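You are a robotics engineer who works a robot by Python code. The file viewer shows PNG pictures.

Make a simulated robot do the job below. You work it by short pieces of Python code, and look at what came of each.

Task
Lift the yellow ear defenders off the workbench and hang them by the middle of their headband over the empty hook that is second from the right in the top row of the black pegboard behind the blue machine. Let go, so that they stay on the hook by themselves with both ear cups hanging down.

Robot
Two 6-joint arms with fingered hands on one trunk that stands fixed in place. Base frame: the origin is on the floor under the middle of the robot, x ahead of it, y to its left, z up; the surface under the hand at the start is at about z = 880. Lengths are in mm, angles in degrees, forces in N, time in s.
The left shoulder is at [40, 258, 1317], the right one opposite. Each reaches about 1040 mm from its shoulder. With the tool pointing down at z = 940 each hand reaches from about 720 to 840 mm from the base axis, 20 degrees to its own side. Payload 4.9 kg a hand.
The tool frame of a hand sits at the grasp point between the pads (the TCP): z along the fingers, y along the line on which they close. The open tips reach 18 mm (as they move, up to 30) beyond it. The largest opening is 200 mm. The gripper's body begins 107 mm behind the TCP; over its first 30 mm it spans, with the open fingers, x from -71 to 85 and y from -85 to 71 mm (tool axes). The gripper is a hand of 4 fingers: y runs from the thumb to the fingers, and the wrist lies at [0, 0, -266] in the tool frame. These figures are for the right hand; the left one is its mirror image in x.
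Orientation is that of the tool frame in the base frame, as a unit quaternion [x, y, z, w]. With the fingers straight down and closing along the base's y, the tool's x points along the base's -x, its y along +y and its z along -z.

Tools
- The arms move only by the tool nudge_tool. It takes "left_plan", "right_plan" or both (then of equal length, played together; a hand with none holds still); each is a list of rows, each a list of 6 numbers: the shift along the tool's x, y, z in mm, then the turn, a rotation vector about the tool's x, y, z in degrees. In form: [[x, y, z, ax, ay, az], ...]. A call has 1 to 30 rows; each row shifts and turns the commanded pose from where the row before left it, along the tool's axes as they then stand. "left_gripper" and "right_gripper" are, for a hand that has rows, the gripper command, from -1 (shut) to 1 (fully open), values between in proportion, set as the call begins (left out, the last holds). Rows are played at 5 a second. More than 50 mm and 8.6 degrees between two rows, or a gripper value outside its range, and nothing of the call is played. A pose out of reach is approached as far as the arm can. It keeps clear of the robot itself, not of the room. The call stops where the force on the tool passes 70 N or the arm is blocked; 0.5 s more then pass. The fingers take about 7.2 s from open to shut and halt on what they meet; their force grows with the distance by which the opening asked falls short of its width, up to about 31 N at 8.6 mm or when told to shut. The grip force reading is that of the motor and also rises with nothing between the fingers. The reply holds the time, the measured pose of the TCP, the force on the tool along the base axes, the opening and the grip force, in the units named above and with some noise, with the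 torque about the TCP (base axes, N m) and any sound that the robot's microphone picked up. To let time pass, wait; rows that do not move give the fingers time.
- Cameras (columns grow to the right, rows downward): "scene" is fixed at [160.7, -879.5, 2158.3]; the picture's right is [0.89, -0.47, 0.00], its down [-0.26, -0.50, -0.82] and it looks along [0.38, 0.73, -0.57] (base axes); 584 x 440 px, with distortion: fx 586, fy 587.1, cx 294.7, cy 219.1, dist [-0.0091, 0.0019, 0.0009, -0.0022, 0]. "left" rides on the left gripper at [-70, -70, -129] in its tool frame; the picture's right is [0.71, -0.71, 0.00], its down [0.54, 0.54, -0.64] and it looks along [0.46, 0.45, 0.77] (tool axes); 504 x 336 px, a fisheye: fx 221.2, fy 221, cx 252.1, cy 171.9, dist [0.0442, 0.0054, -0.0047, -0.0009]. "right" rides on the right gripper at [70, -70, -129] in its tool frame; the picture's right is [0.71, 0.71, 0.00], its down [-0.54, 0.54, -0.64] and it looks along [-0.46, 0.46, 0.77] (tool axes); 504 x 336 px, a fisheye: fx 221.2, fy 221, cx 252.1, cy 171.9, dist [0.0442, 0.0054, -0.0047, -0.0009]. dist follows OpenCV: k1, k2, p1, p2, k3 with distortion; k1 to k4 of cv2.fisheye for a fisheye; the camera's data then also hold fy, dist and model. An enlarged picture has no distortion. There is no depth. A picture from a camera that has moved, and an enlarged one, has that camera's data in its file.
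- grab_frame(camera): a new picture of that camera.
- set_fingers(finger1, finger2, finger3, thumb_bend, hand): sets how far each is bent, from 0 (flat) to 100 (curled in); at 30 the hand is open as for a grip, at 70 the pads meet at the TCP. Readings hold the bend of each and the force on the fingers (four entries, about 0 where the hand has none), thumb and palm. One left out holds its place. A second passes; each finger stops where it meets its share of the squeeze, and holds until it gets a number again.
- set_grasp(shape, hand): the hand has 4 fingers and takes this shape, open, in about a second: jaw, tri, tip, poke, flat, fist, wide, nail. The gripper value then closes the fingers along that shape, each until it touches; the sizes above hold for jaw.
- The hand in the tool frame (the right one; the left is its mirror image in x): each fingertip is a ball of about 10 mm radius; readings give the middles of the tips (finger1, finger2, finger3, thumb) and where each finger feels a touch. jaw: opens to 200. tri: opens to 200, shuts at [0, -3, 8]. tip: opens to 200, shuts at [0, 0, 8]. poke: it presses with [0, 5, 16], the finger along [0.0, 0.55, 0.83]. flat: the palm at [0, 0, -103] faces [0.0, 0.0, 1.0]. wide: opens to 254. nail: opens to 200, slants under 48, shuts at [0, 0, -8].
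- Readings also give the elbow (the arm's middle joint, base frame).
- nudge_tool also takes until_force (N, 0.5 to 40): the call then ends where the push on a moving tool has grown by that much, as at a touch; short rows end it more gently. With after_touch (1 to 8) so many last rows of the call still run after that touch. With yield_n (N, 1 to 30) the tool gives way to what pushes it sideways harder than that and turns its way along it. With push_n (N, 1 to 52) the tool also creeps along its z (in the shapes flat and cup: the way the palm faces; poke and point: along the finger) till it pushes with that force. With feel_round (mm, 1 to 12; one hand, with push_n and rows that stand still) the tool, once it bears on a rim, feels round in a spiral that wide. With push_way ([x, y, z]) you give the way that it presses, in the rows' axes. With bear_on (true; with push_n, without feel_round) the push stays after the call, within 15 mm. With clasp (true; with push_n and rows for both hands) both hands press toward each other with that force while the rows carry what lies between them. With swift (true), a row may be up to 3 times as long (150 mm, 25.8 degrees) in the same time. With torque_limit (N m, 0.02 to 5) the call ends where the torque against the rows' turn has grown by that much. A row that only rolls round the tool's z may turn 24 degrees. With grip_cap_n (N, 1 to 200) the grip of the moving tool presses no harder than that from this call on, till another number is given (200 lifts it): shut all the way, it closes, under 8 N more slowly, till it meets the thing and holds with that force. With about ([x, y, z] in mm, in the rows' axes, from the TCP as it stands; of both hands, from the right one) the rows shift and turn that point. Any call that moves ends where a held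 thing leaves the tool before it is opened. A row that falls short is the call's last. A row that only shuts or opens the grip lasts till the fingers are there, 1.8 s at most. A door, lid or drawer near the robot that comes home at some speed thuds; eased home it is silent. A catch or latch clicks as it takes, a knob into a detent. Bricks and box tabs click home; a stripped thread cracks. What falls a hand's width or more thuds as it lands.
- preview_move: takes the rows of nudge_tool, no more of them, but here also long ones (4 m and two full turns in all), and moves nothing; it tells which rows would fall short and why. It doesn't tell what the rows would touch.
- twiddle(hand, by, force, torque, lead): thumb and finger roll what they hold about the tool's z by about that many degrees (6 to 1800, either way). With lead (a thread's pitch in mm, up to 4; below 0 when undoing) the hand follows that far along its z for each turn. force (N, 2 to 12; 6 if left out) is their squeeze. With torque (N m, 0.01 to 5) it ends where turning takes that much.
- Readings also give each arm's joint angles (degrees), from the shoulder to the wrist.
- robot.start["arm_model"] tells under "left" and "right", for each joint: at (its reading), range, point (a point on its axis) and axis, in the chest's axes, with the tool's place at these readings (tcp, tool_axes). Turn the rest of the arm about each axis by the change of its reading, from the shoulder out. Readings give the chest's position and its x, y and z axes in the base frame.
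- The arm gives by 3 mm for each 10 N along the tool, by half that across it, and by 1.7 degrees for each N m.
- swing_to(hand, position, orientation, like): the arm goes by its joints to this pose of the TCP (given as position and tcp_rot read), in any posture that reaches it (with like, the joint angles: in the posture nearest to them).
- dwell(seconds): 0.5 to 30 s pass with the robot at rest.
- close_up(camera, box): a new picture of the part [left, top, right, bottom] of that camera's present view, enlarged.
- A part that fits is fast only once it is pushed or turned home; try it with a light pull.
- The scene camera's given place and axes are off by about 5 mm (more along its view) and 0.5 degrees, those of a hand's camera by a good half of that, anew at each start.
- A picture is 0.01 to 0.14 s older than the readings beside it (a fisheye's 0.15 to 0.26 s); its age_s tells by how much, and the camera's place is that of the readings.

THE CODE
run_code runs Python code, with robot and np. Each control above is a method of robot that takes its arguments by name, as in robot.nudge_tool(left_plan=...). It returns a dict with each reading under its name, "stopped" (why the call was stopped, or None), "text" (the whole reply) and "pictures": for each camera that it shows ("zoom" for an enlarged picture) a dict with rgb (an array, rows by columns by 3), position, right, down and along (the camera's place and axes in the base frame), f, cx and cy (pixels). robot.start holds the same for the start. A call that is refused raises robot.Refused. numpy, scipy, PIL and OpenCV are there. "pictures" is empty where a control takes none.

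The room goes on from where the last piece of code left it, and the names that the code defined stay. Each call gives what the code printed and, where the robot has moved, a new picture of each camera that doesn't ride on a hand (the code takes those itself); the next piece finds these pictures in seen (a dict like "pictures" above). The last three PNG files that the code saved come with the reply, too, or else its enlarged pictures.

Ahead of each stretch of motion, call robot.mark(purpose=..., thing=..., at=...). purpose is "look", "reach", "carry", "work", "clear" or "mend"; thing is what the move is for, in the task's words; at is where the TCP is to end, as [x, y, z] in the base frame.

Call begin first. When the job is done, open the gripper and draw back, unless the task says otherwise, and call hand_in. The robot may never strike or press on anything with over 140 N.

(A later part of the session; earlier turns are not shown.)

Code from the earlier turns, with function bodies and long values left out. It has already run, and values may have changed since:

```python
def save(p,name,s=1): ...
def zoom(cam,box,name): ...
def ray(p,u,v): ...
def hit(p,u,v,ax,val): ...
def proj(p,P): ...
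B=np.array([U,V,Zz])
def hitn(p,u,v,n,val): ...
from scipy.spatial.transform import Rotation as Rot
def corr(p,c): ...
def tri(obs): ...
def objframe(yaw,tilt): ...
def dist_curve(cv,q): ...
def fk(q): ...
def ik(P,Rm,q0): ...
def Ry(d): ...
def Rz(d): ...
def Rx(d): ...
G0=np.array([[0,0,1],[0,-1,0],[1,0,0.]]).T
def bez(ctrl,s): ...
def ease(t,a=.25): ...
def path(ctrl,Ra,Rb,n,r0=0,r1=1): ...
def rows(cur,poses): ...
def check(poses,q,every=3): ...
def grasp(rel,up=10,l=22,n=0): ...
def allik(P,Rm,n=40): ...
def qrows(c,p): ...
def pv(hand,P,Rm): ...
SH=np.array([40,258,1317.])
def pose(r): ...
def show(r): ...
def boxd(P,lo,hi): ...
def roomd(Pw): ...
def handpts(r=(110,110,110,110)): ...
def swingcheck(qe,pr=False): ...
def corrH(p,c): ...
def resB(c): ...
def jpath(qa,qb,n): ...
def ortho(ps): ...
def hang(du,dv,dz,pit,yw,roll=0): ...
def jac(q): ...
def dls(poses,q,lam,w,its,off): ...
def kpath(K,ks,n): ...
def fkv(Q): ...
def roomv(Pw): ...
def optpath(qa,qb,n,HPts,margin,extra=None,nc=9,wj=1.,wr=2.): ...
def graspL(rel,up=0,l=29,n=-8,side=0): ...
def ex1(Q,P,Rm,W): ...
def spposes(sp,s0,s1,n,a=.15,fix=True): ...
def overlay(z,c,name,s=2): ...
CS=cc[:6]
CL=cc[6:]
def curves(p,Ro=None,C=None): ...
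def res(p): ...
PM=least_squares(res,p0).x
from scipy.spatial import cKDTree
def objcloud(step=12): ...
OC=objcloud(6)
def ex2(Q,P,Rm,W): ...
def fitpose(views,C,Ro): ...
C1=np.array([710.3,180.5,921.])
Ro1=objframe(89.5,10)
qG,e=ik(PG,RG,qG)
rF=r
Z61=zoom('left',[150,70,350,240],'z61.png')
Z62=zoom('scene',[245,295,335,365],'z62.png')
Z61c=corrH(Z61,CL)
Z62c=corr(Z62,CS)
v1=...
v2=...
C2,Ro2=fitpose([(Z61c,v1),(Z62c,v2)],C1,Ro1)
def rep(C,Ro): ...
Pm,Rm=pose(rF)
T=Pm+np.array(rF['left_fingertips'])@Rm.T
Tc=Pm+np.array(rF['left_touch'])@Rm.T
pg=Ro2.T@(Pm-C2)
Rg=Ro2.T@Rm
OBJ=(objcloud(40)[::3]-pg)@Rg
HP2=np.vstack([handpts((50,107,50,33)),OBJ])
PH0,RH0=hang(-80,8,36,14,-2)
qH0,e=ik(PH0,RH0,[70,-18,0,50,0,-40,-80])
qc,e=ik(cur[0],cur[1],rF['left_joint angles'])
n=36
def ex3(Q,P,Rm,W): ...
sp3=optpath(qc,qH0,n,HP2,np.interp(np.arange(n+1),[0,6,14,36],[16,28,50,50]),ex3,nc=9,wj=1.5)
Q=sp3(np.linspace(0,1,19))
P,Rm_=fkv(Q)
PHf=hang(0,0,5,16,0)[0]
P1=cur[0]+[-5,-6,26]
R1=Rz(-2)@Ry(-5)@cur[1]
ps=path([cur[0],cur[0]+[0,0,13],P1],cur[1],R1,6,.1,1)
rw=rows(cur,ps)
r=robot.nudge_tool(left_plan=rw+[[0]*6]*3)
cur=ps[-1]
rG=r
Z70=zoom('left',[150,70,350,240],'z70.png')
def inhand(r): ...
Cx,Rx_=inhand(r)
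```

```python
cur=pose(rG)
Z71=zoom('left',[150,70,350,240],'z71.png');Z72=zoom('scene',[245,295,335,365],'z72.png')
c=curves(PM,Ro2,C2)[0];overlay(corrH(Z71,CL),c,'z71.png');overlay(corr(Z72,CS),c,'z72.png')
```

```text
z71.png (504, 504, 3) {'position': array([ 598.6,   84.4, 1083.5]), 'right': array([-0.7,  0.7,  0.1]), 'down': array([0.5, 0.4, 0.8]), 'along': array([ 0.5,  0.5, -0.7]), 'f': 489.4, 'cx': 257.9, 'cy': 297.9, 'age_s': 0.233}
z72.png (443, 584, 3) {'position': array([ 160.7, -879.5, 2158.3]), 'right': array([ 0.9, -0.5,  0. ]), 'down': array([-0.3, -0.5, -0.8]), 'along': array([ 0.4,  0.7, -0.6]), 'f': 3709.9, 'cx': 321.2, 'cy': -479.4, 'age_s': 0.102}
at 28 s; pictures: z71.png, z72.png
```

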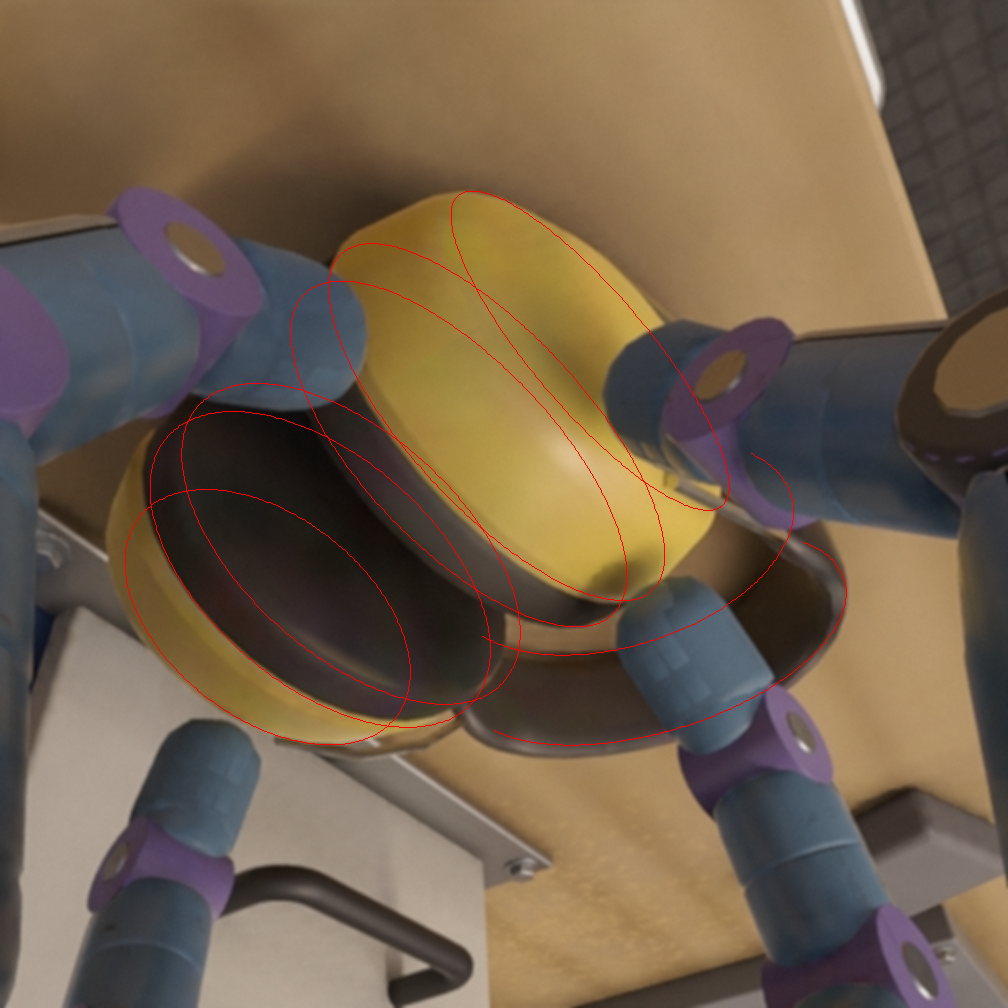

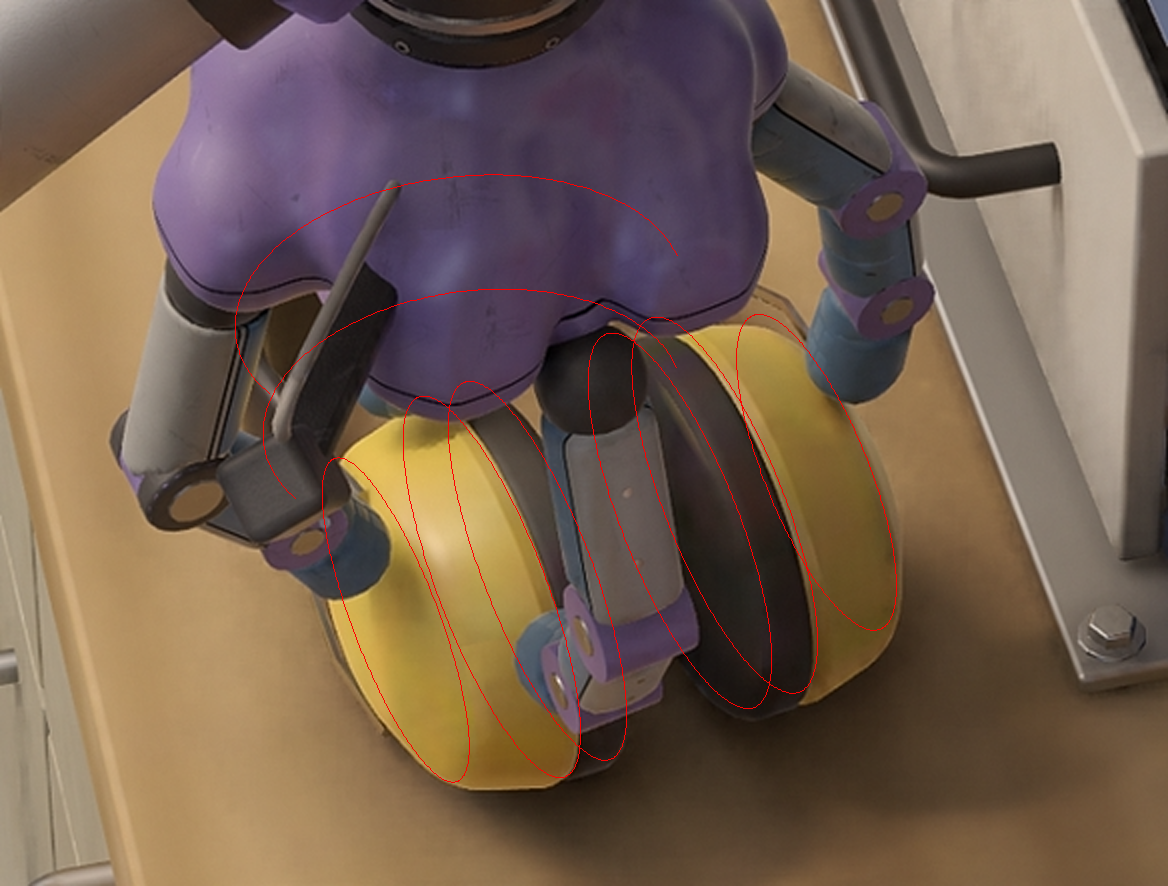

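```python
C3=np.array([717,178,920.5]);Ro3=objframe(86.6,10.3);tree=cKDTree(C3+OC@Ro3.T)
Rg=Rz(1.5)@Ry(-24)@G0;pg=np.array([0,16,0])-2*Rg[:,2]
PG=C3+Ro3@pg;RG=Ro3@Rg;print(PG,ik(PG,RG,qG))
rr=(72,97,72,66);FT2=np.array([[*(np.array(d)*(ri+k)),z] for d,ri in zip([(-1,0),(0,1),(1,0),(0,-1)],rr) for k,z in [(0,8),(1,-18)]],float)
ps=path([cur[0],[PG[0]-1,PG[1]-4,cur[0][2]-4],PG+[0,0,18],PG],cur[1],RG,10,0,.85)
ok=True
for p,r_ in ps:
    d=(tree.query(p+FT2@r_.T)[0]-10).reshape(4,2).min(1);ok&=d.min()>4;print(p,d,roomv(p+handpts(rr)@r_.T).min().round(),(p+FT2@r_.T)[:,2].min().round())
rw=rows(cur,ps);t=robot.preview_move(left_plan=rw)['text'];print(t)
if ok and t.startswith('every'):
    robot.mark(purpose='mend',thing='yellow ear defenders',at=PG.round().tolist())
    r=robot.set_fingers(finger1=45.5,finger2=35.3,finger3=45.5,thumb_bend=48,hand='left');print(r['left_fingertips'])
    r=robot.nudge_tool(left_plan=rw);show(r);cur=ps[-1]
    Z80=zoom('left',[150,70,350,240],'z80.png');Z81=zoom('scene',[245,295,335,365],'z81.png')
    c=curves(PM,Ro3,C3)[0];overlay(corrH(Z80,CL),c,'z80.png');overlay(corr(Z81,CS),c,'z81.png')
```

```text
[701.  178.5 922.4] (array([  45.1,  -14.1,    0. ,   62.8,   30.8, -142.4,   53.9]), np.float64(7.84212165563396e-13))
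[681.  170.3 971.3] [26.1  6.9 28.7 35. ] 31.0 952.0
[685.3 171.4 969.6] [23.9  8.3 28.1 30.6] 28.0 950.0
[691.1 173.1 965.2] [19.9  8.8 27.1 24.5] 23.0 945.0
[695.4 174.7 958.9] [15.9  9.2 25.1 19.2] 21.0 937.0
[698.2 176.  951.6] [12.5  9.6 22.4 15.7] 22.0 929.0
[699.8 177.1 944. ] [10.8 10.  19.7 13.5] 23.0 920.0
[700.6 177.9 936.2] [10.7 10.5 17.3 12.7] 23.0 912.0
[701.  178.3 928.7] [12.2 10.9 15.  12.2] 25.0 904.0
[701.  178.5 924. ] [13.8 11.  13.9 12.2] 24.0 899.0
[701.  178.5 922.4] [14.4 11.2 13.5 12.1] 24.0 898.0
rows 10 max step 7.9 1.3
every row is in reach
left fingertips at the last pose, as now bent (base frame): [[697.0, 137.0, 904.0], [792.0, 174.0, 911.0], [701.0, 216.0, 925.0], [670.0, 183.0, 916.0]]
[[-72.4, 0.4, 8.3], [0.1, 97.1, 7.8], [70.9, 0.1, 7.6], [0.3, -65.0, 8.1]]
stopped None
  time_s: 31.4
  left_position: [701.8, 179.2, 922.8]
  left_tcp_rot: [0.724, 0.679, 0.076, -0.093]
  left_force: [0.3, -0.2, -0.2]
  left_moment: [0.04, 0.02, 0.0]
  left_opening: 82.2
  left_grasp_force: 0.1
  left_shape: fingers
  left_bend: [45.0, 35.0, 45.0, 48.0]
  left_finger forces: [0.0, 0.1, 0.0, 0.0, 0.0, 0.0]
  left_fingertips: [[-72.4, 0.4, 8.3], [0.1, 97.1, 7.8], [71.8, 0.9, 7.3], [0.3, -65.0, 8.1]]
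  left_joint angles: [45.4, -14.1, 0.0, 62.4, 31.3, -143.1, 54.4]
  left_elbow: [322.1, 167.9, 1087.6]
  left joints allow a turn about the tool's z of: [220.0, -110.0]
z80.png (504, 504, 3) {'position': array([ 628.9,   84.1, 1035.7]), 'right': array([-0.7,  0.7,  0.2]), 'down': array([0.6, 0.3, 0.7]), 'along': array([ 0.5,  0.6, -0.6]), 'f': 489.4, 'cx': 257.9, 'cy': 297.9, 'age_s': 0.239}
z81.png (443, 584, 3) {'position': array([ 160.7, -879.5, 2158.3]), 'right': array([ 0.9, -0.5,  0. ]), 'down': array([-0.3, -0.5, -0.8]), 'along': array([ 0.4,  0.7, -0.6]), 'f': 3709.9, 'cx': 321.2, 'cy': -479.4, 'age_s': 0.074}
at 31 s; pictures: scene, z80.png, z81.png
```

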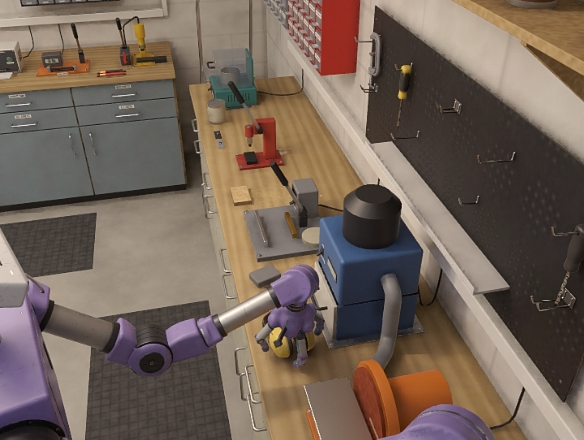

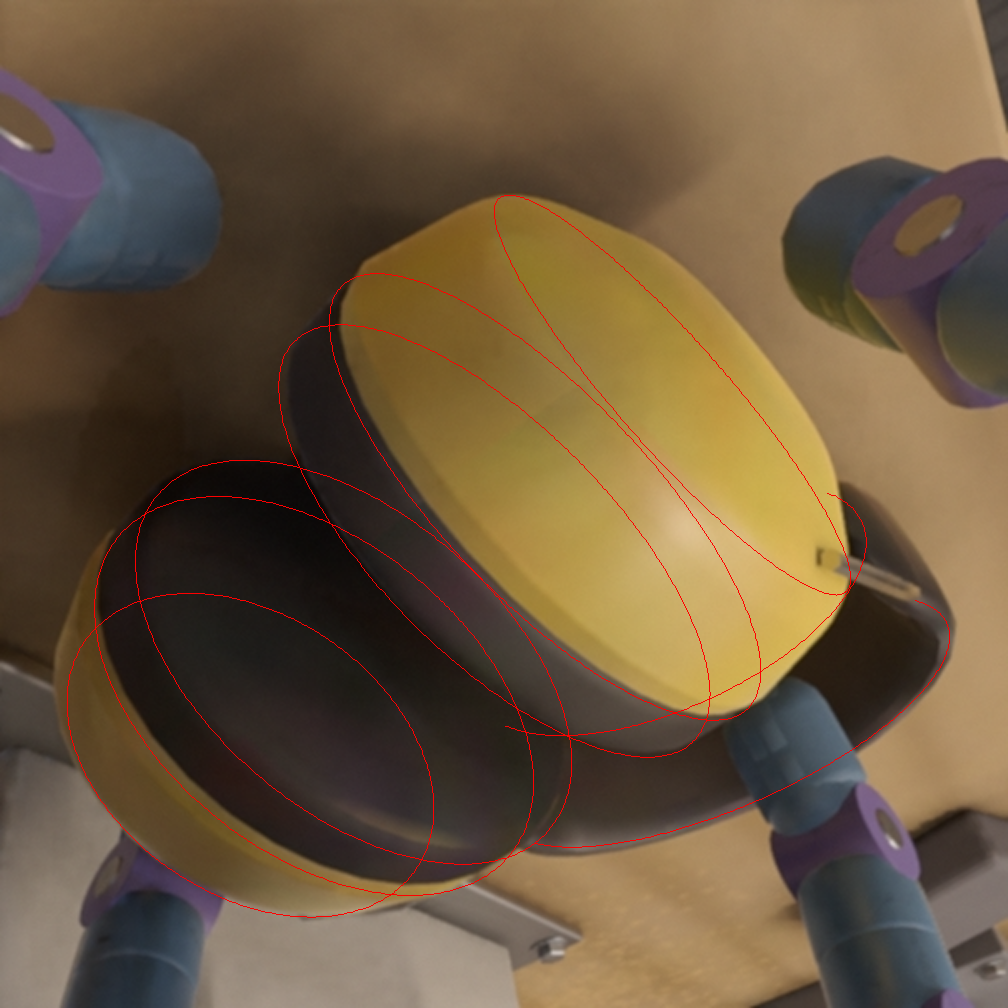

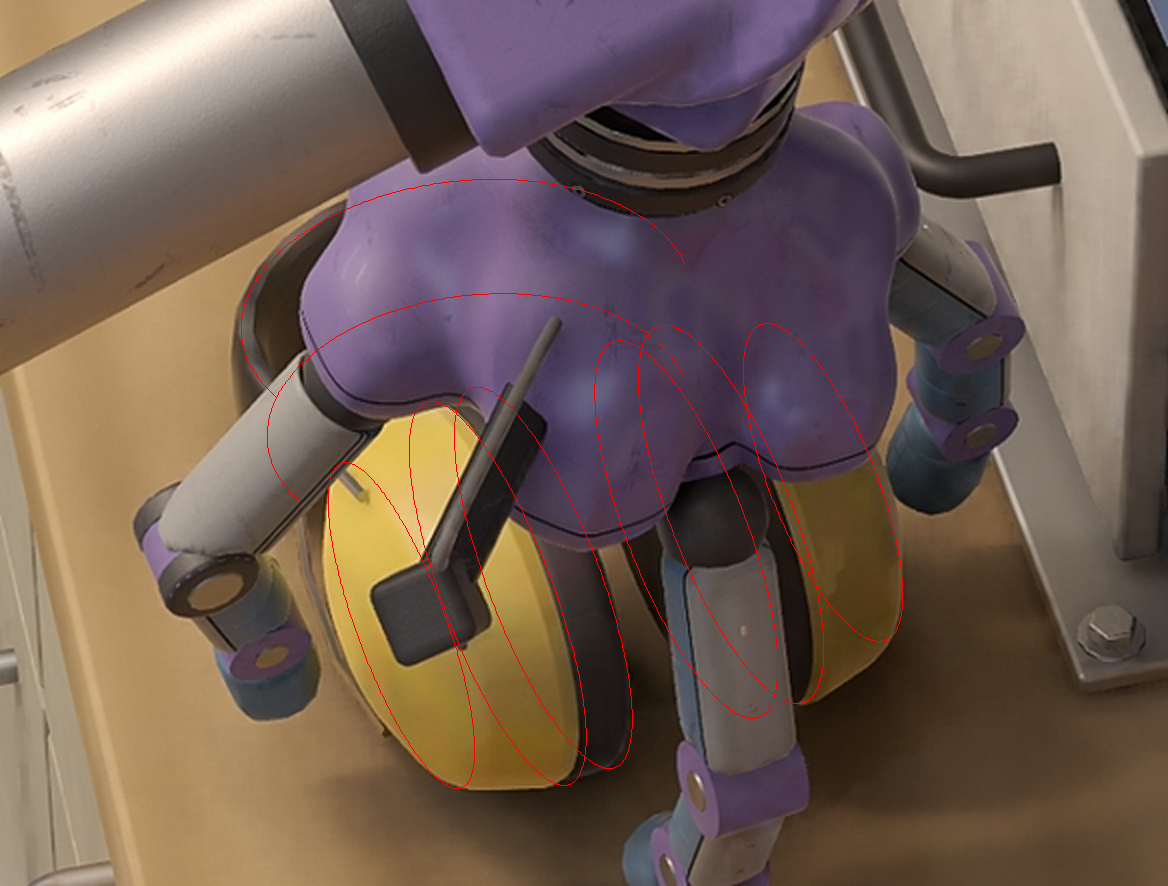

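```python
def sh(r): print(r['time_s'],r['stopped'],'pos',r['left_position'],'F',r.get('left_mean force',r['left_force']),'M',r['left_moment'],'\n  bend',r['left_bend'],'ff',r['left_finger forces'],'\n  tips',r['left_fingertips'],'\n  touch',r.get('left_touch'),[l for l in r['text'].split('\n') if not l.startswith(('left','right','chest','time_s'))])
robot.mark(purpose='mend',thing='yellow ear defenders',at=PG.round().tolist())
r=robot.set_fingers(finger2=46,thumb_bend=57,hand='left');sh(r)
r=robot.dwell(seconds=0.5);sh(r)
Z82=zoom('left',[150,70,350,240],'z82.png');overlay(corrH(Z82,CL),c,'z82.png')
```

```text
33.2 None pos [701.5, 179.2, 923.2] F [-0.39, -0.05, 0.25] M [-0.05, 0.06, -0.02] 
  bend [45.0, 34.0, 45.0, 57.0] ff [0.0, 17.9, 0.1, 0.0, 17.8, 0.0] 
  tips [[-72.4, 0.4, 8.3], [-0.7, 99.7, 6.0], [71.8, 0.9, 7.3], [0.6, -39.2, 6.3]] 
  touch [None, [0.2, 94.2, 8.6], None, [0.7, -32.8, 6.7]] []
33.7 None pos [701.6, 179.2, 923.2] F [-0.11, -0.03, -0.03] M [-0.06, 0.07, -0.03] 
  bend [45.0, 34.0, 45.0, 57.0] ff [0.0, 17.9, 0.0, 0.1, 17.8, 0.0] 
  tips [[-72.4, 0.4, 8.3], [-0.7, 99.7, 6.0], [71.8, 0.9, 7.3], [0.6, -39.2, 6.3]] 
  touch [None, [-0.4, 94.4, 8.8], None, [0.8, -32.3, 6.1]] []
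z82.png (504, 504, 3) {'position': array([ 628.9,   84.6, 1034.9]), 'right': array([-0.7,  0.7,  0.2]), 'down': array([0.6, 0.3, 0.7]), 'along': array([ 0.5,  0.6, -0.7]), 'f': 489.4, 'cx': 257.9, 'cy': 297.9, 'age_s': 0.246}
at 34 s; pictures: scene, z82.png
```

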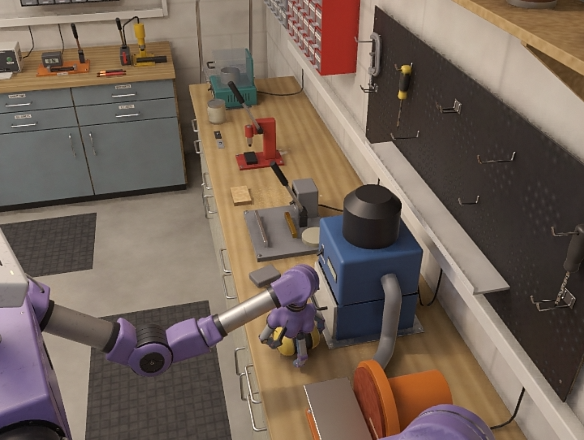

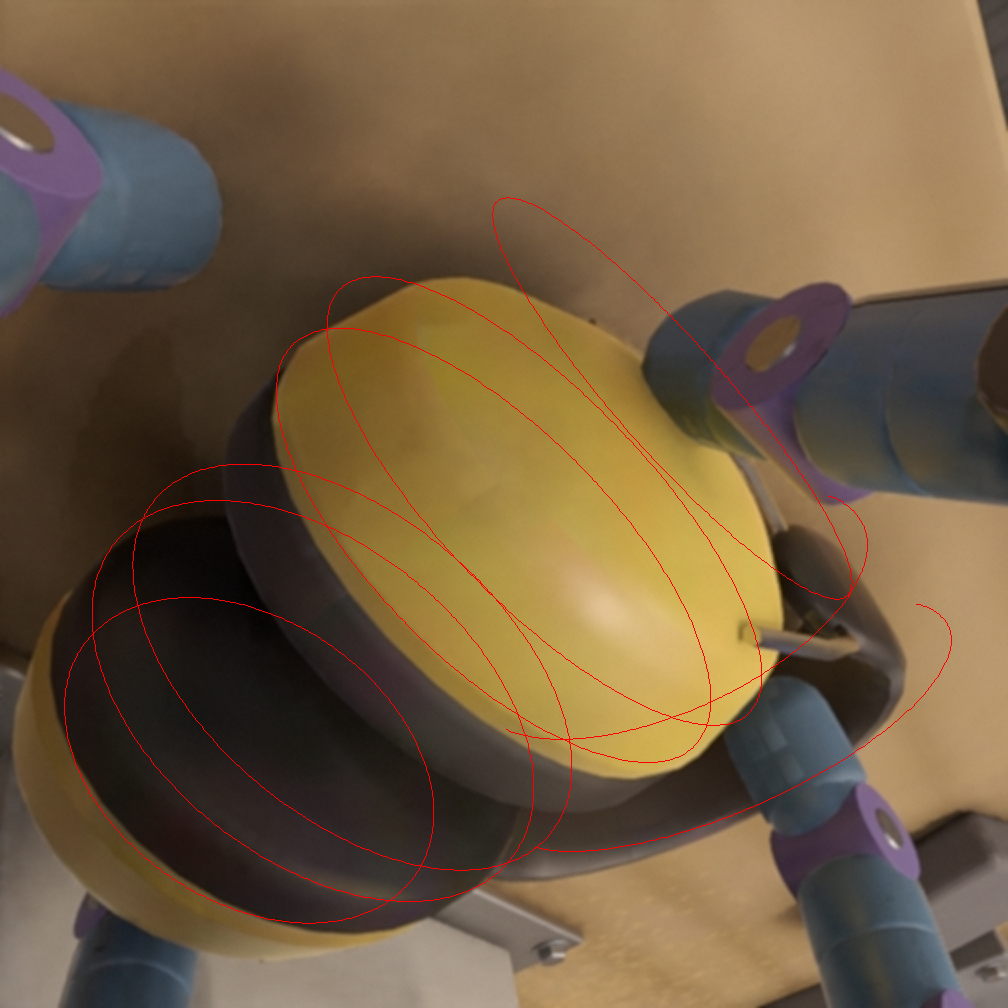

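```python
r=robot.set_fingers(finger1=56,finger3=56,hand='left');sh(r)
r=robot.dwell(seconds=0.5);sh(r);rH=r
Z83=zoom('left',[140,70,350,250],'z83.png');Z84=zoom('scene',[245,295,335,365],'z84.png');save(Z83,'z83.png',2);save(Z84,'z84.png',2)
```

```text
35.0 None pos [700.6, 178.5, 925.3] F [-0.36, 0.21, 0.83] M [0.08, 0.09, -0.01] 
  bend [54.0, 40.0, 53.0, 54.0] ff [8.2, 7.9, 11.6, 0.0, 16.6, 0.0] 
  tips [[-50.0, 0.5, 10.1], [0.4, 83.1, 9.4], [51.5, 2.0, 9.5], [-0.4, -57.5, 11.1]] 
  touch [[-43.2, -3.2, 9.0], [0.9, 76.2, 11.5], [46.1, -2.7, 9.8], [0.9, -49.3, 10.5]] []
35.5 None pos [700.9, 178.4, 925.4] F [1.4, -0.11, 1.44] M [-0.02, 0.07, 0.02] 
  bend [54.0, 41.0, 53.0, 53.0] ff [10.6, 7.3, 13.6, 0.0, 18.4, 0.0] 
  tips [[-48.6, -0.1, 8.5], [1.1, 82.6, 9.3], [52.3, -0.3, 8.9], [0.5, -58.1, 10.4]] 
  touch [[-42.6, -4.7, 9.3], [1.1, 75.1, 10.1], [46.5, -2.8, 10.3], [-0.3, -50.7, 10.0]] []
z83.png (504, 504, 3) {'position': array([ 630. ,   83.7, 1036.8]), 'right': array([-0.7,  0.7,  0.2]), 'down': array([0.6, 0.3, 0.7]), 'along': array([ 0.5,  0.6, -0.7]), 'f': 462.3, 'cx': 271.4, 'cy': 283.6, 'age_s': 0.244}
z84.png (443, 584, 3) {'position': array([ 160.7, -879.5, 2158.3]), 'right': array([ 0.9, -0.5,  0. ]), 'down': array([-0.3, -0.5, -0.8]), 'along': array([ 0.4,  0.7, -0.6]), 'f': 3709.9, 'cx': 321.2, 'cy': -479.4, 'age_s': 0.112}
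at 36 s; pictures: scene, z83.png, z84.png
```

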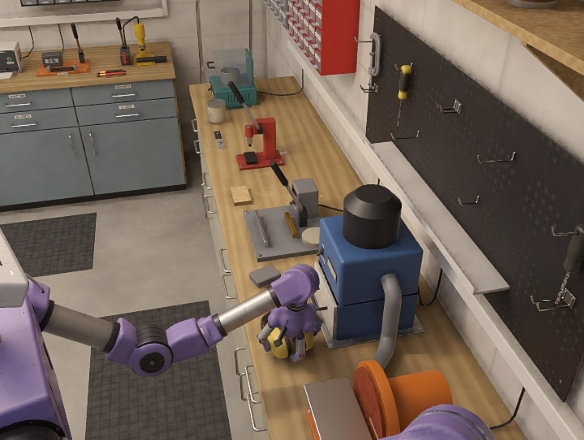

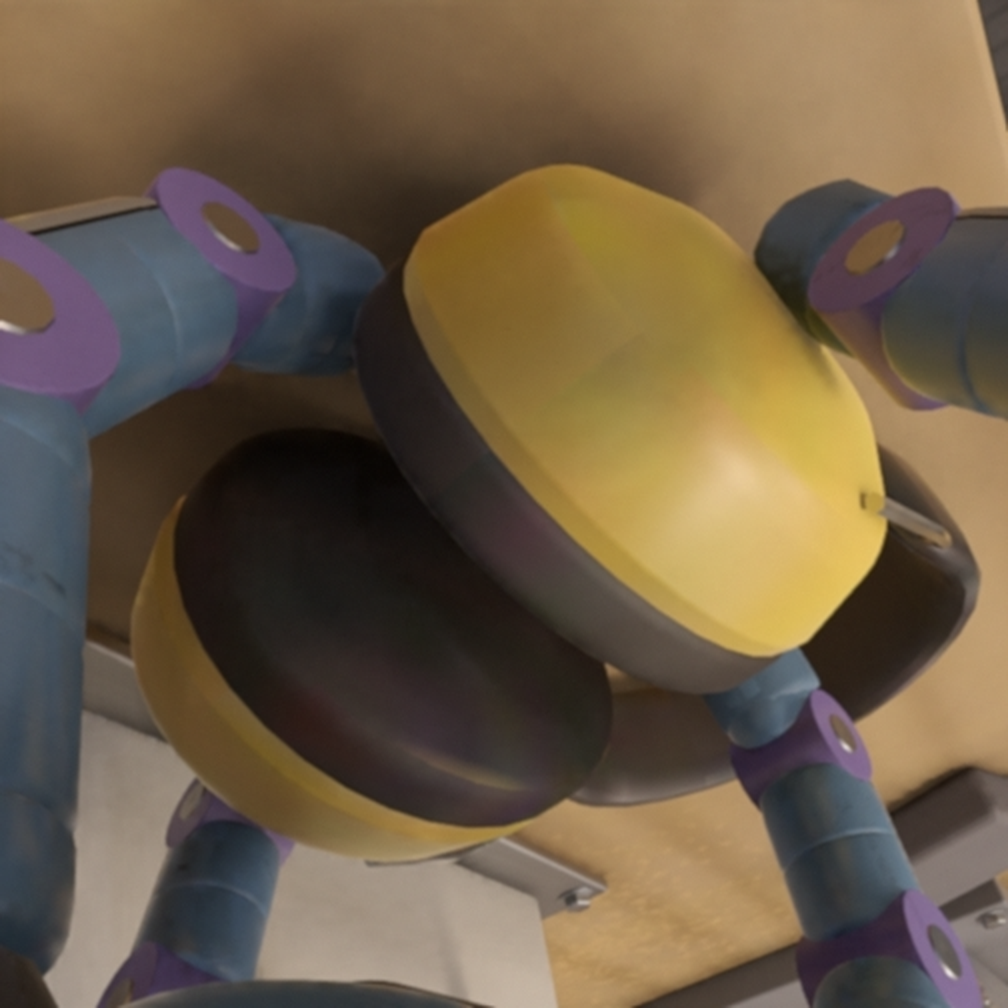

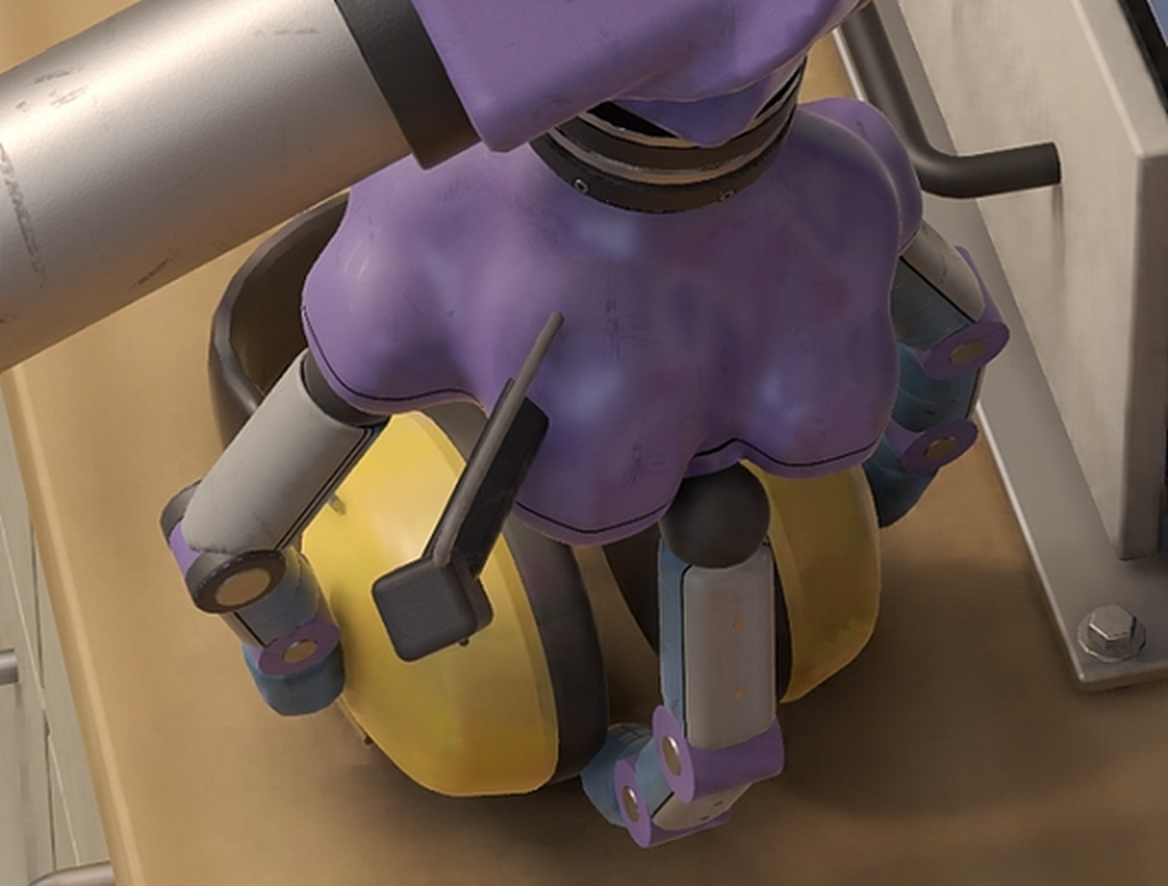

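```python
P1=cur[0]+[-6,-6,27];R1=Rz(-2)@Ry(-4)@cur[1]
ps=path([cur[0],cur[0]+[0,0,13],P1],cur[1],R1,6,.2,1);rw=rows(cur,ps)
robot.mark(purpose='carry',thing='yellow ear defenders',at=PHf.round().tolist())
r=robot.nudge_tool(left_plan=rw+[[0]*6]*3);sh(r);cur=ps[-1];rI=r
Z85=zoom('left',[140,70,350,250],'z85.png');Z86=zoom('scene',[240,285,330,355],'z86.png');save(Z85,'z85.png',2);save(Z86,'z86.png',2)
```

```text
rows 6 max step 6.4 1.5
38.0 None pos [694.5, 173.1, 950.2] F [0.11, 0.13, -2.18] M [0.01, 0.06, -0.02] 
  bend [54.0, 41.0, 53.0, 53.0] ff [10.5, 7.1, 12.7, 0.0, 18.9, 0.0] 
  tips [[-48.6, -0.1, 8.5], [1.1, 82.6, 9.3], [52.3, -0.3, 8.9], [0.5, -58.1, 10.4]] 
  touch [[-42.8, -4.6, 9.3], [1.2, 73.8, 11.6], [46.0, -4.2, 10.2], [-0.6, -52.0, 10.6]] []
z85.png (504, 504, 3) {'position': array([ 611.4,   80.7, 1054.9]), 'right': array([-0.6,  0.8,  0.1]), 'down': array([0.5, 0.3, 0.8]), 'along': array([ 0.5,  0.6, -0.6]), 'f': 462.3, 'cx': 271.4, 'cy': 283.6, 'age_s': 0.231}
z86.png (443, 584, 3) {'position': array([ 160.7, -879.5, 2158.3]), 'right': array([ 0.9, -0.5,  0. ]), 'down': array([-0.3, -0.5, -0.8]), 'along': array([ 0.4,  0.7, -0.6]), 'f': 3709.9, 'cx': 353.0, 'cy': -416.2, 'age_s': 0.066}
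at 38 s; pictures: scene, z85.png, z86.png
```

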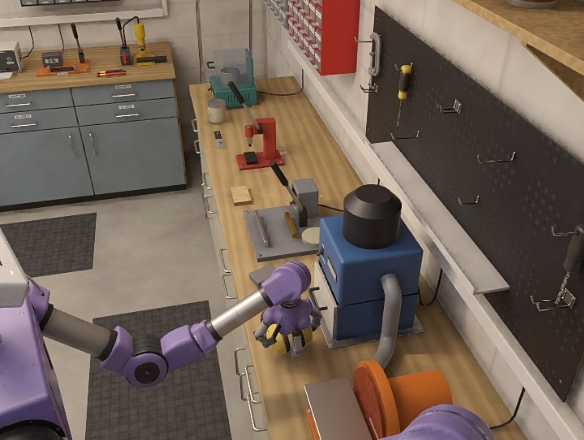

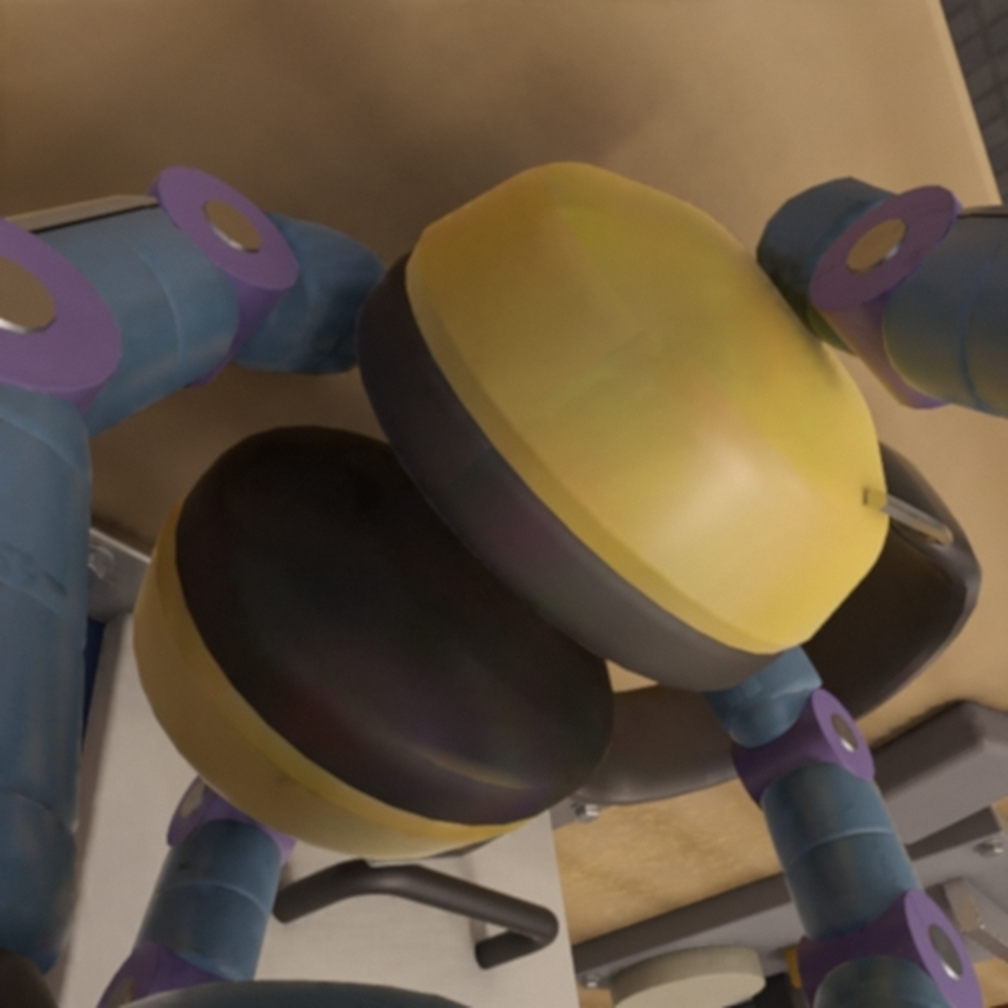

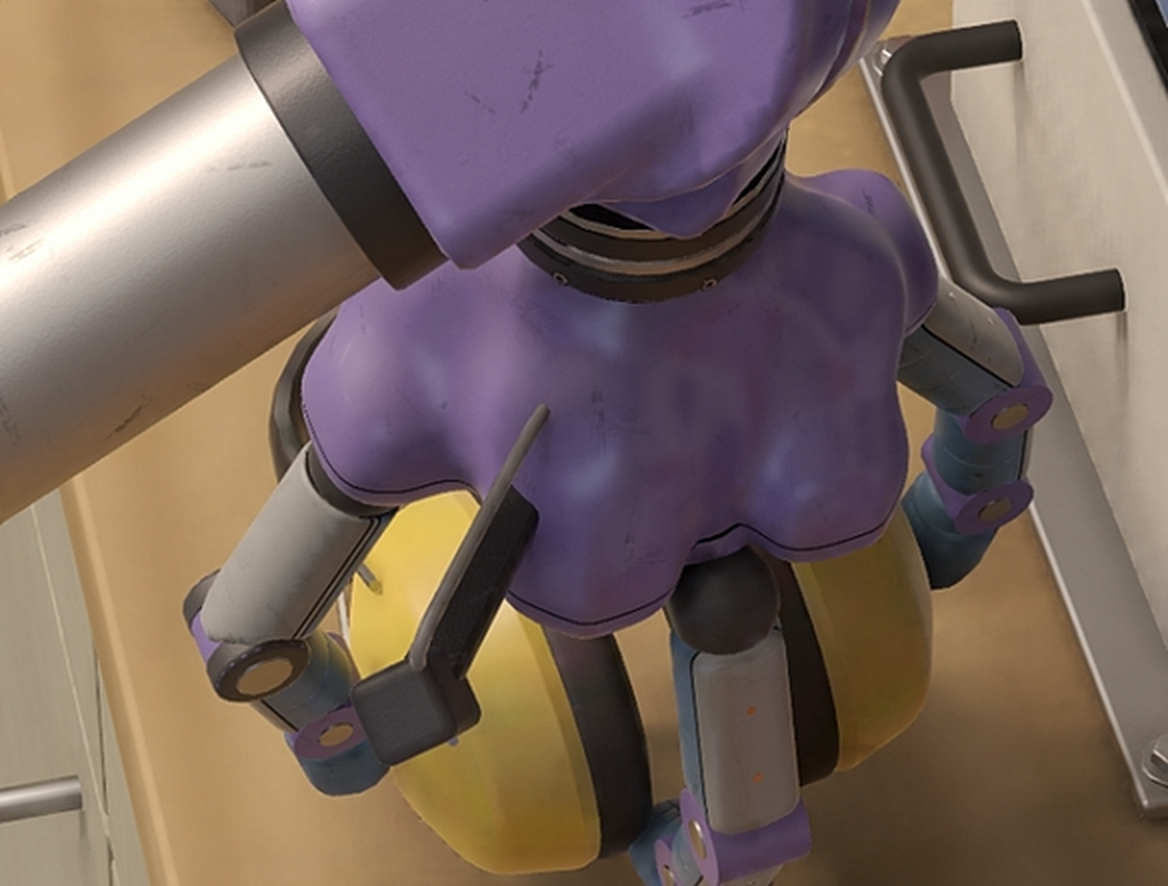

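```python
Z83c=corrH(Z83,CL);Z84c=corr(Z84,CS)
v1={'pivLu':(872,502),'pivRu':(368,863),'rimL':[(406,290),(450,400),(540,515),(650,615),(740,656)],'cuL':[(356,350),(400,470),(490,570),(610,660),(700,692)],'cuR':[(300,430),(611,710),(580,785)],'rimR':[(175,545),(210,670),(320,780),(460,826)],'outR':[(133,630),(175,755),(280,835)],'outL':[(565,165),(885,520)],'bt':[(600,800),(700,786),(965,610)]}
v2={'pivLu':(340,506),'pivLl':(368,740),'rimL':[(420,420),(460,475),(530,590),(556,720)],'cuL':[(585,600),(607,710)],'rimR':[(780,580),(790,680)],'outR':[(872,520),(879,590)],'outL':[(303,550),(360,720)],'bt':[(222,340),(240,275),(300,222)]}
C4,Ro4=fitpose([(Z83c,v1),(Z84c,v2)],C3,Ro3);rep(C4,Ro4)
Pm,Rm=pose(rH);pg=Ro4.T@(Pm-C4);Rg=Ro4.T@Rm;print(pg,np.degrees(Rot.from_matrix(Rg@G0.T).as_rotvec()))
for a_ in [(0,0,8,24,0),(0,0,8,25,0),(0,0,8,26,0),(0,0,8,27,0),(-3,0,20,26,0),(-30,2,32,24,0),(-55,6,37,20,-2),(-80,12,38,18,-3)]:
    P,R_=hang(*a_);print(a_,P,ik(P,R_,[80,-18,0,40,0,-30,-80]),np.linalg.norm(P-266*R_[:,2]-SH).round(1))
OBJ=(objcloud(40)[::3]-pg)@Rg
HP2=np.vstack([handpts((50,85,52,58)),OBJ])
PH0,RH0=hang(-75,12,38,19,-3);qH0,e=ik(PH0,RH0,[70,-18,0,50,0,-40,-80])
qc,e=ik(cur[0],cur[1],rI['left_joint angles'])
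n=36
def ex3(Q,P,Rm,W): return 6*np.maximum(np.interp(np.arange(len(P)),[0,1,2,4,8],[900,908,916,930,960])-W[:,:,2].min(1),0)
sp3=optpath(qc,qH0,n,HP2,np.interp(np.arange(n+1),[0,4,12,36],[25,40,55,55]),ex3,nc=9,wj=1.5)
Q=sp3(np.linspace(0,1,19));P,Rm_=fkv(Q);OBJf=np.vstack([HP2,(OC-pg)@Rg])
for q,p,r_ in zip(Q,P,Rm_): print(q,B@p,roomv(p+OBJf@r_.T).min().round(),(p+OBJf@r_.T)[:,2].min().round())
ps=spposes(sp3,0,1,27,.15);ps[-1]=(PH0,RH0)
print(robot.preview_move(left_plan=rows(cur,ps+[hang(-40,3,34,23,0),hang(-3,0,20,26,0),hang(0,0,8,26,0)]))['text'])
```

```text
rms 1.0390756908598662
[711.  177.6 922.5] yaw 86.0 tilt 10.5 -1.1
[-3.1 10.  -0.4] [  0.1 -24.2   3. ]
(0, 0, 8, 24, 0) [1032.6  -44.8 1413.2] (array([ 92.1, -18.7,   0. ,   9.7, -27.9, -15.4, -55.2]), np.float64(5.453120467787002)) 779.1
(0, 0, 8, 25, 0) [1030.6  -44.3 1414.2] (array([ 92.5, -18.7,   0. ,   9.7, -24.6, -16.9, -57.6]), np.float64(4.143808872846262)) 777.8
(0, 0, 8, 26, 0) [1028.6  -43.8 1415.3] (array([ 93. , -18.7,   0. ,   9.7, -21.7, -18.4, -59.6]), np.float64(2.983770756984878)) 776.7
(0, 0, 8, 27, 0) [1026.7  -43.3 1416.3] (array([ 93.5, -18.7,   0. ,   9.7, -19.1, -19.9, -61.2]), np.float64(1.9743157033267338)) 775.6
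(-3, 0, 20, 26, 0) [1025.7  -43.  1427.3] (array([ 94. , -18.7,   0. ,   9.7, -19.9, -19.4, -60.6]), np.float64(1.7788379660469409)) 775.4
(-30, 2, 32, 24, 0) [1004.1  -35.3 1437.2] (array([ 79.7, -19.7,   0. ,  36.4,  -9.2, -31.3, -70.8]), np.float64(4.2354690038507754e-13)) 752.7
(-55, 6, 37, 20, -2) [ 989.8  -25.8 1438.6] (array([ 73. , -19.3,   0. ,  46.7,  -2.4, -30.4, -79.5]), np.float64(6.011181950476121e-13)) 733.6
(-80, 12, 38, 18, -3) [ 971.6  -14.3 1438. ] (array([ 67.6, -19.2,   0. ,  55.7,   3. , -32.3, -85. ]), np.float64(5.879513503690201e-13)) 712.3
[  42.   -16.3    0.    71.6   29.1 -144.3   51.6] [629.4 341.6 949.4] 33.0 903.0
[  39.   -17.4    0.    81.8   26.8 -142.5   44.9] [628.7 344.6 984.1] 34.0 934.0
[  36.7  -18.1    0.    90.4   25.1 -139.6   37.6] [ 628.4  347.1 1018.6] 37.0 966.0
[  34.8  -18.6    0.    98.1   24.  -135.9   30.5] [ 627.7  349.5 1053. ] 48.0 998.0
[  32.9  -18.9    0.   105.4   23.3 -131.5   23.7] [ 625.1  352.5 1087.5] 55.0 1031.0
[  31.3  -19.     0.   111.6   22.9 -126.4   16.8] [ 622.9  354.6 1122.1] 60.0 1064.0
[  30.5  -19.     0.   115.9   22.6 -120.7    9.1] [ 625.4  353.9 1156.3] 54.0 1098.0
[  30.7  -19.     0.   117.8   22.4 -114.3    0. ] [ 636.1  349.2 1189.6] 54.0 1131.0
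[  31.8  -19.     0.   117.7   22.2 -107.5   -9.8] [ 653.6  341.4 1221.7] 61.0 1165.0
[  33.4  -19.     0.   116.1   21.9 -100.7  -19.8] [ 674.7  332.2 1252.2] 63.0 1194.0
[ 35.4 -19.    0.  113.6  21.5 -94.  -29.1] [ 697.1  322.7 1280.5] 53.0 1209.0
[ 37.9 -19.    0.  110.   20.8 -87.4 -37.7] [ 722.   313.1 1306.2] 54.0 1225.0
[ 40.9 -19.    0.  105.   19.5 -80.7 -45.5] [ 751.1  303.3 1328.8] 62.0 1241.0
[ 44.6 -19.    0.   98.5  17.6 -73.6 -52.6] [ 785.2  293.1 1348.5] 70.0 1255.0
[ 48.8 -19.    0.   90.9  15.2 -66.2 -59.3] [ 821.3  282.2 1366.3] 69.0 1269.0
[ 53.3 -19.    0.   82.7  12.7 -58.6 -65.8] [ 856.3  270.5 1383.9] 76.0 1284.0
[ 57.8 -19.    0.   74.4  10.2 -50.7 -72.4] [ 888.   258.3 1402.4] 98.0 1300.0
[ 62.8 -19.    0.   65.2   7.2 -42.4 -78.7] [ 917.9  245.3 1421.1] 99.0 1319.0
[ 68.7 -19.1   0.   54.5   3.1 -33.3 -84.3] [ 946.9  230.4 1438.8] 96.0 1338.0
rows 30 max step 32.8 7.3
left hand would fall short: row 2, 3, 4, 5, 6, 7, 8, 9, 10, 20, 21, 22, 23, 24, 25, 26, 27, 28, 29 (row 2: the arm would meet the robot's body; short by 10.0 mm and 2.0 degrees; no clear posture reaches the last pose from here)
left fingertips at the last pose, as now bent (base frame): [[1036.0, -46.0, 1366.0], [1021.0, -127.0, 1414.0], [1038.0, -48.0, 1467.0], [1051.0, 10.0, 1415.0]]
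at 38 s; pictures: scene
```

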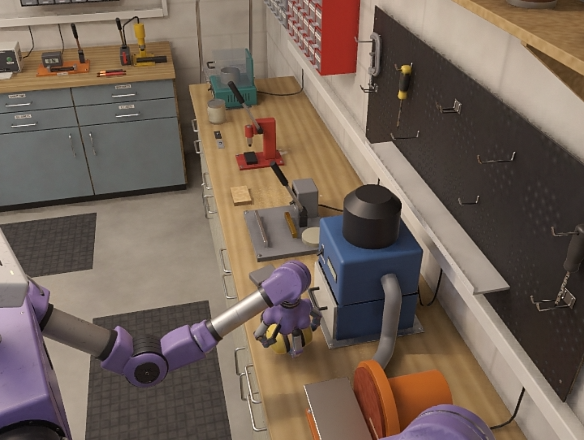

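```python
import re
def testq(q):
    qa=qc.copy();qa[1]=-10;qb=np.array(q,float);qb[1]=-12
    Q=np.array([qa]+[qa+(qb-qa)*s for s in np.linspace(0,1,9)[1:]]+[q],float);P,Rm_=fkv(Q)
    t=robot.preview_move(left_plan=qrows(cur,list(zip(P,Rm_))))['text'].split('\n')[0]
    m=re.search(r'\(row (\d+): (.*?); short by ([\d.]+) mm and ([\d.]+)',t);return 'ok' if not m else (m.group(1),m.group(2)[-12:],m.group(3),m.group(4))
for q in [[30,0,0,115,22,-120,9],[36,0,0,92,25,-139,37],[44,0,0,98,17,-73,-52],[53,0,0,83,13,-58,-66],[62,0,0,66,7,-42,-79],[70,0,0,52,3,-33,-84],[80,0,0,36,0,-30,-80],[90,0,0,16,0,-22,-80]]:
    o=[]
    for j2 in [-16,-17,-18,-19,-20,-21]:
        q[1]=j2;o.append(testq(q))
    print(q[0],o)
```

```text
30 [('10', "robot's body", '24.0', '3.0'), ('10', "robot's body", '33.0', '4.0'), ('10', "robot's body", '41.0', '5.0'), ('10', "robot's body", '49.0', '6.0'), ('10', "robot's body", '58.0', '7.0'), ('10', "robot's body", '66.0', '7.0')]
36 [('10', "robot's body", '12.0', '1.0'), ('10', "robot's body", '24.0', '2.0'), ('10', "robot's body", '34.0', '3.0'), ('10', "robot's body", '46.0', '4.0'), ('10', "robot's body", '56.0', '5.0'), ('10', "robot's body", '68.0', '7.0')]
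44 ['ok', 'ok', ('10', "robot's body", '11.0', '1.0'), ('10', "robot's body", '21.0', '2.0'), ('10', "robot's body", '30.0', '3.0'), ('10', "robot's body", '40.0', '4.0')]
53 ['ok', 'ok', 'ok', 'ok', ('10', "robot's body", '10.0', '1.0'), ('10', "robot's body", '22.0', '2.0')]
62 ['ok', 'ok', 'ok', 'ok', 'ok', 'ok']
70 ['ok', 'ok', 'ok', 'ok', 'ok', 'ok']
80 ['ok', 'ok', 'ok', 'ok', 'ok', 'ok']
90 ['ok', 'ok', 'ok', 'ok', 'ok', 'ok']
at 38 s; pictures: scene
```

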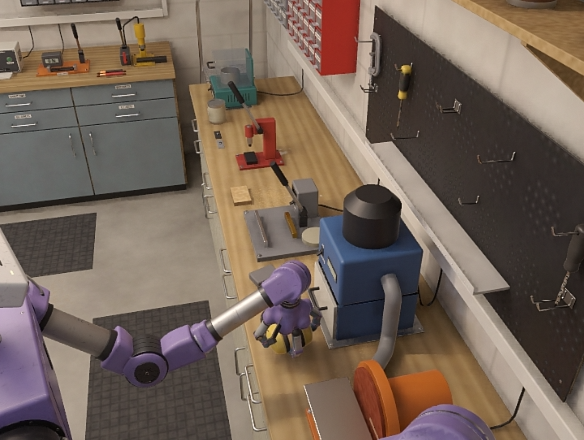

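```python
def j2lim(j1): return np.interp(j1,[20,30,36,44,53,62,100],[-10.5,-13.2,-14.9,-16.9,-19.1,-21,-21.5])
def ex3(Q,P,Rm,W):
    k=np.arange(len(P))
    return np.r_[6*np.maximum(np.interp(k,[0,1,2,4,8],[900,908,916,930,960])-W[:,:,2].min(1),0),60*np.maximum(j2lim(Q[:,0])+np.interp(k,[0,3],[0,1.5])-Q[:,1],0)]
PH0,RH0=hang(-70,8,40,21,-4);qH0,e=ik(PH0,RH0,[70,-18,0,50,0,-40,-80]);print(qH0,e)
sp3=optpath(qc,qH0,n,HP2,np.interp(np.arange(n+1),[0,4,12,36],[25,42,55,55]),ex3,nc=9,wj=1.5)
Q=sp3(np.linspace(0,1,19));P,Rm_=fkv(Q)
for q,p,r_ in zip(Q,P,Rm_): print(q,B@p,roomv(p+OBJf@r_.T).min().round(),(p+OBJf@r_.T)[:,2].min().round())
ps=spposes(sp3,0,1,27,.15);ps[-1]=(PH0,RH0)
print(robot.preview_move(left_plan=rows(cur,ps+[hang(-40,3,36,24,-3),hang(-3,0,20,27,-3),hang(0,0,8,27,-3)]))['text'])
```

```text
[ 70.2 -18.8   0.   53.7   6.  -36.4 -84.7] 6.065253388849975e-13
[  42.   -16.3    0.    71.6   29.1 -144.3   51.6] [629.4 341.6 949.4] 33.0 903.0
[  38.7  -14.3    0.    83.9   41.4 -150.3   45.3] [618.3 343.2 982.4] 45.0 923.0
[  35.6  -13.2    0.    94.8   50.8 -154.    38.9] [ 605.9  339.6 1017.1] 41.0 954.0
[  33.3  -12.6    0.   104.    59.3 -156.3   31.5] [ 594.9  326.7 1052.8] 50.0 990.0
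[  32.3  -12.4    0.   110.8   68.3 -157.5   22.4] [ 588.2  302.8 1090.5] 58.0 1033.0
[  33.   -12.5    0.   114.3   76.  -157.5   12.1] [ 588.   274.7 1128.4] 50.0 1072.0
[  36.1  -13.1    0.   113.4   79.7 -156.     1.4] [ 600.2  250.9 1163.4] 52.0 1108.0
[  41.6  -14.1    0.   107.9   77.7 -152.7   -9. ] [ 629.2  236.6 1194.1] 54.0 1140.0
[  48.3  -15.3    0.    99.8   71.6 -147.8  -18.5] [ 666.7  228.9 1222.1] 55.0 1169.0
[  54.3  -16.4    0.    92.    63.6 -141.9  -26.7] [ 702.   225.3 1248.1] 67.0 1197.0
[  58.6  -17.2    0.    86.7   55.8 -135.1  -33.2] [ 730.1  225.1 1271.7] 79.0 1222.0
[  61.4  -17.7    0.    83.    48.6 -127.3  -38.9] [ 755.2  226.7 1293.6] 93.0 1243.0
[  63.6  -17.9    0.    79.5   41.8 -118.1  -44.9] [ 782.2  228.1 1315.2] 109.0 1263.0
[  65.9  -18.     0.    75.2   35.6 -107.3  -51.9] [ 813.5  227.8 1337.7] 110.0 1282.0
[ 67.9 -18.    0.   70.5  29.5 -95.3 -59.5] [ 846.8  227.1 1360.4] 103.0 1302.0
[ 69.2 -18.3   0.   66.2  23.4 -82.2 -66.5] [ 878.2  227.1 1382.2] 109.0 1321.0
[ 69.5 -18.7   0.   62.9  17.  -68.4 -72.5] [ 904.7  227.5 1402.8] 121.0 1336.0
[ 69.5 -19.    0.   59.2  11.  -53.3 -78.2] [ 927.4  227.4 1422.9] 113.0 1344.0
[ 70.2 -18.8   0.   53.7   6.  -36.4 -84.7] [ 947.9  227.5 1442.4] 100.0 1346.0
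rows 30 max step 37.3 12.9
left hand would fall short: row 30 (row 30: the arm is stretched; short by 13.0 mm and 0.0 degrees; no clear posture reaches the last pose from here)
left fingertips at the last pose, as now bent (base frame): [[1035.0, -42.0, 1367.0], [1017.0, -123.0, 1415.0], [1039.0, -45.0, 1467.0], [1054.0, 12.0, 1416.0]]
at 38 s; pictures: scene
```

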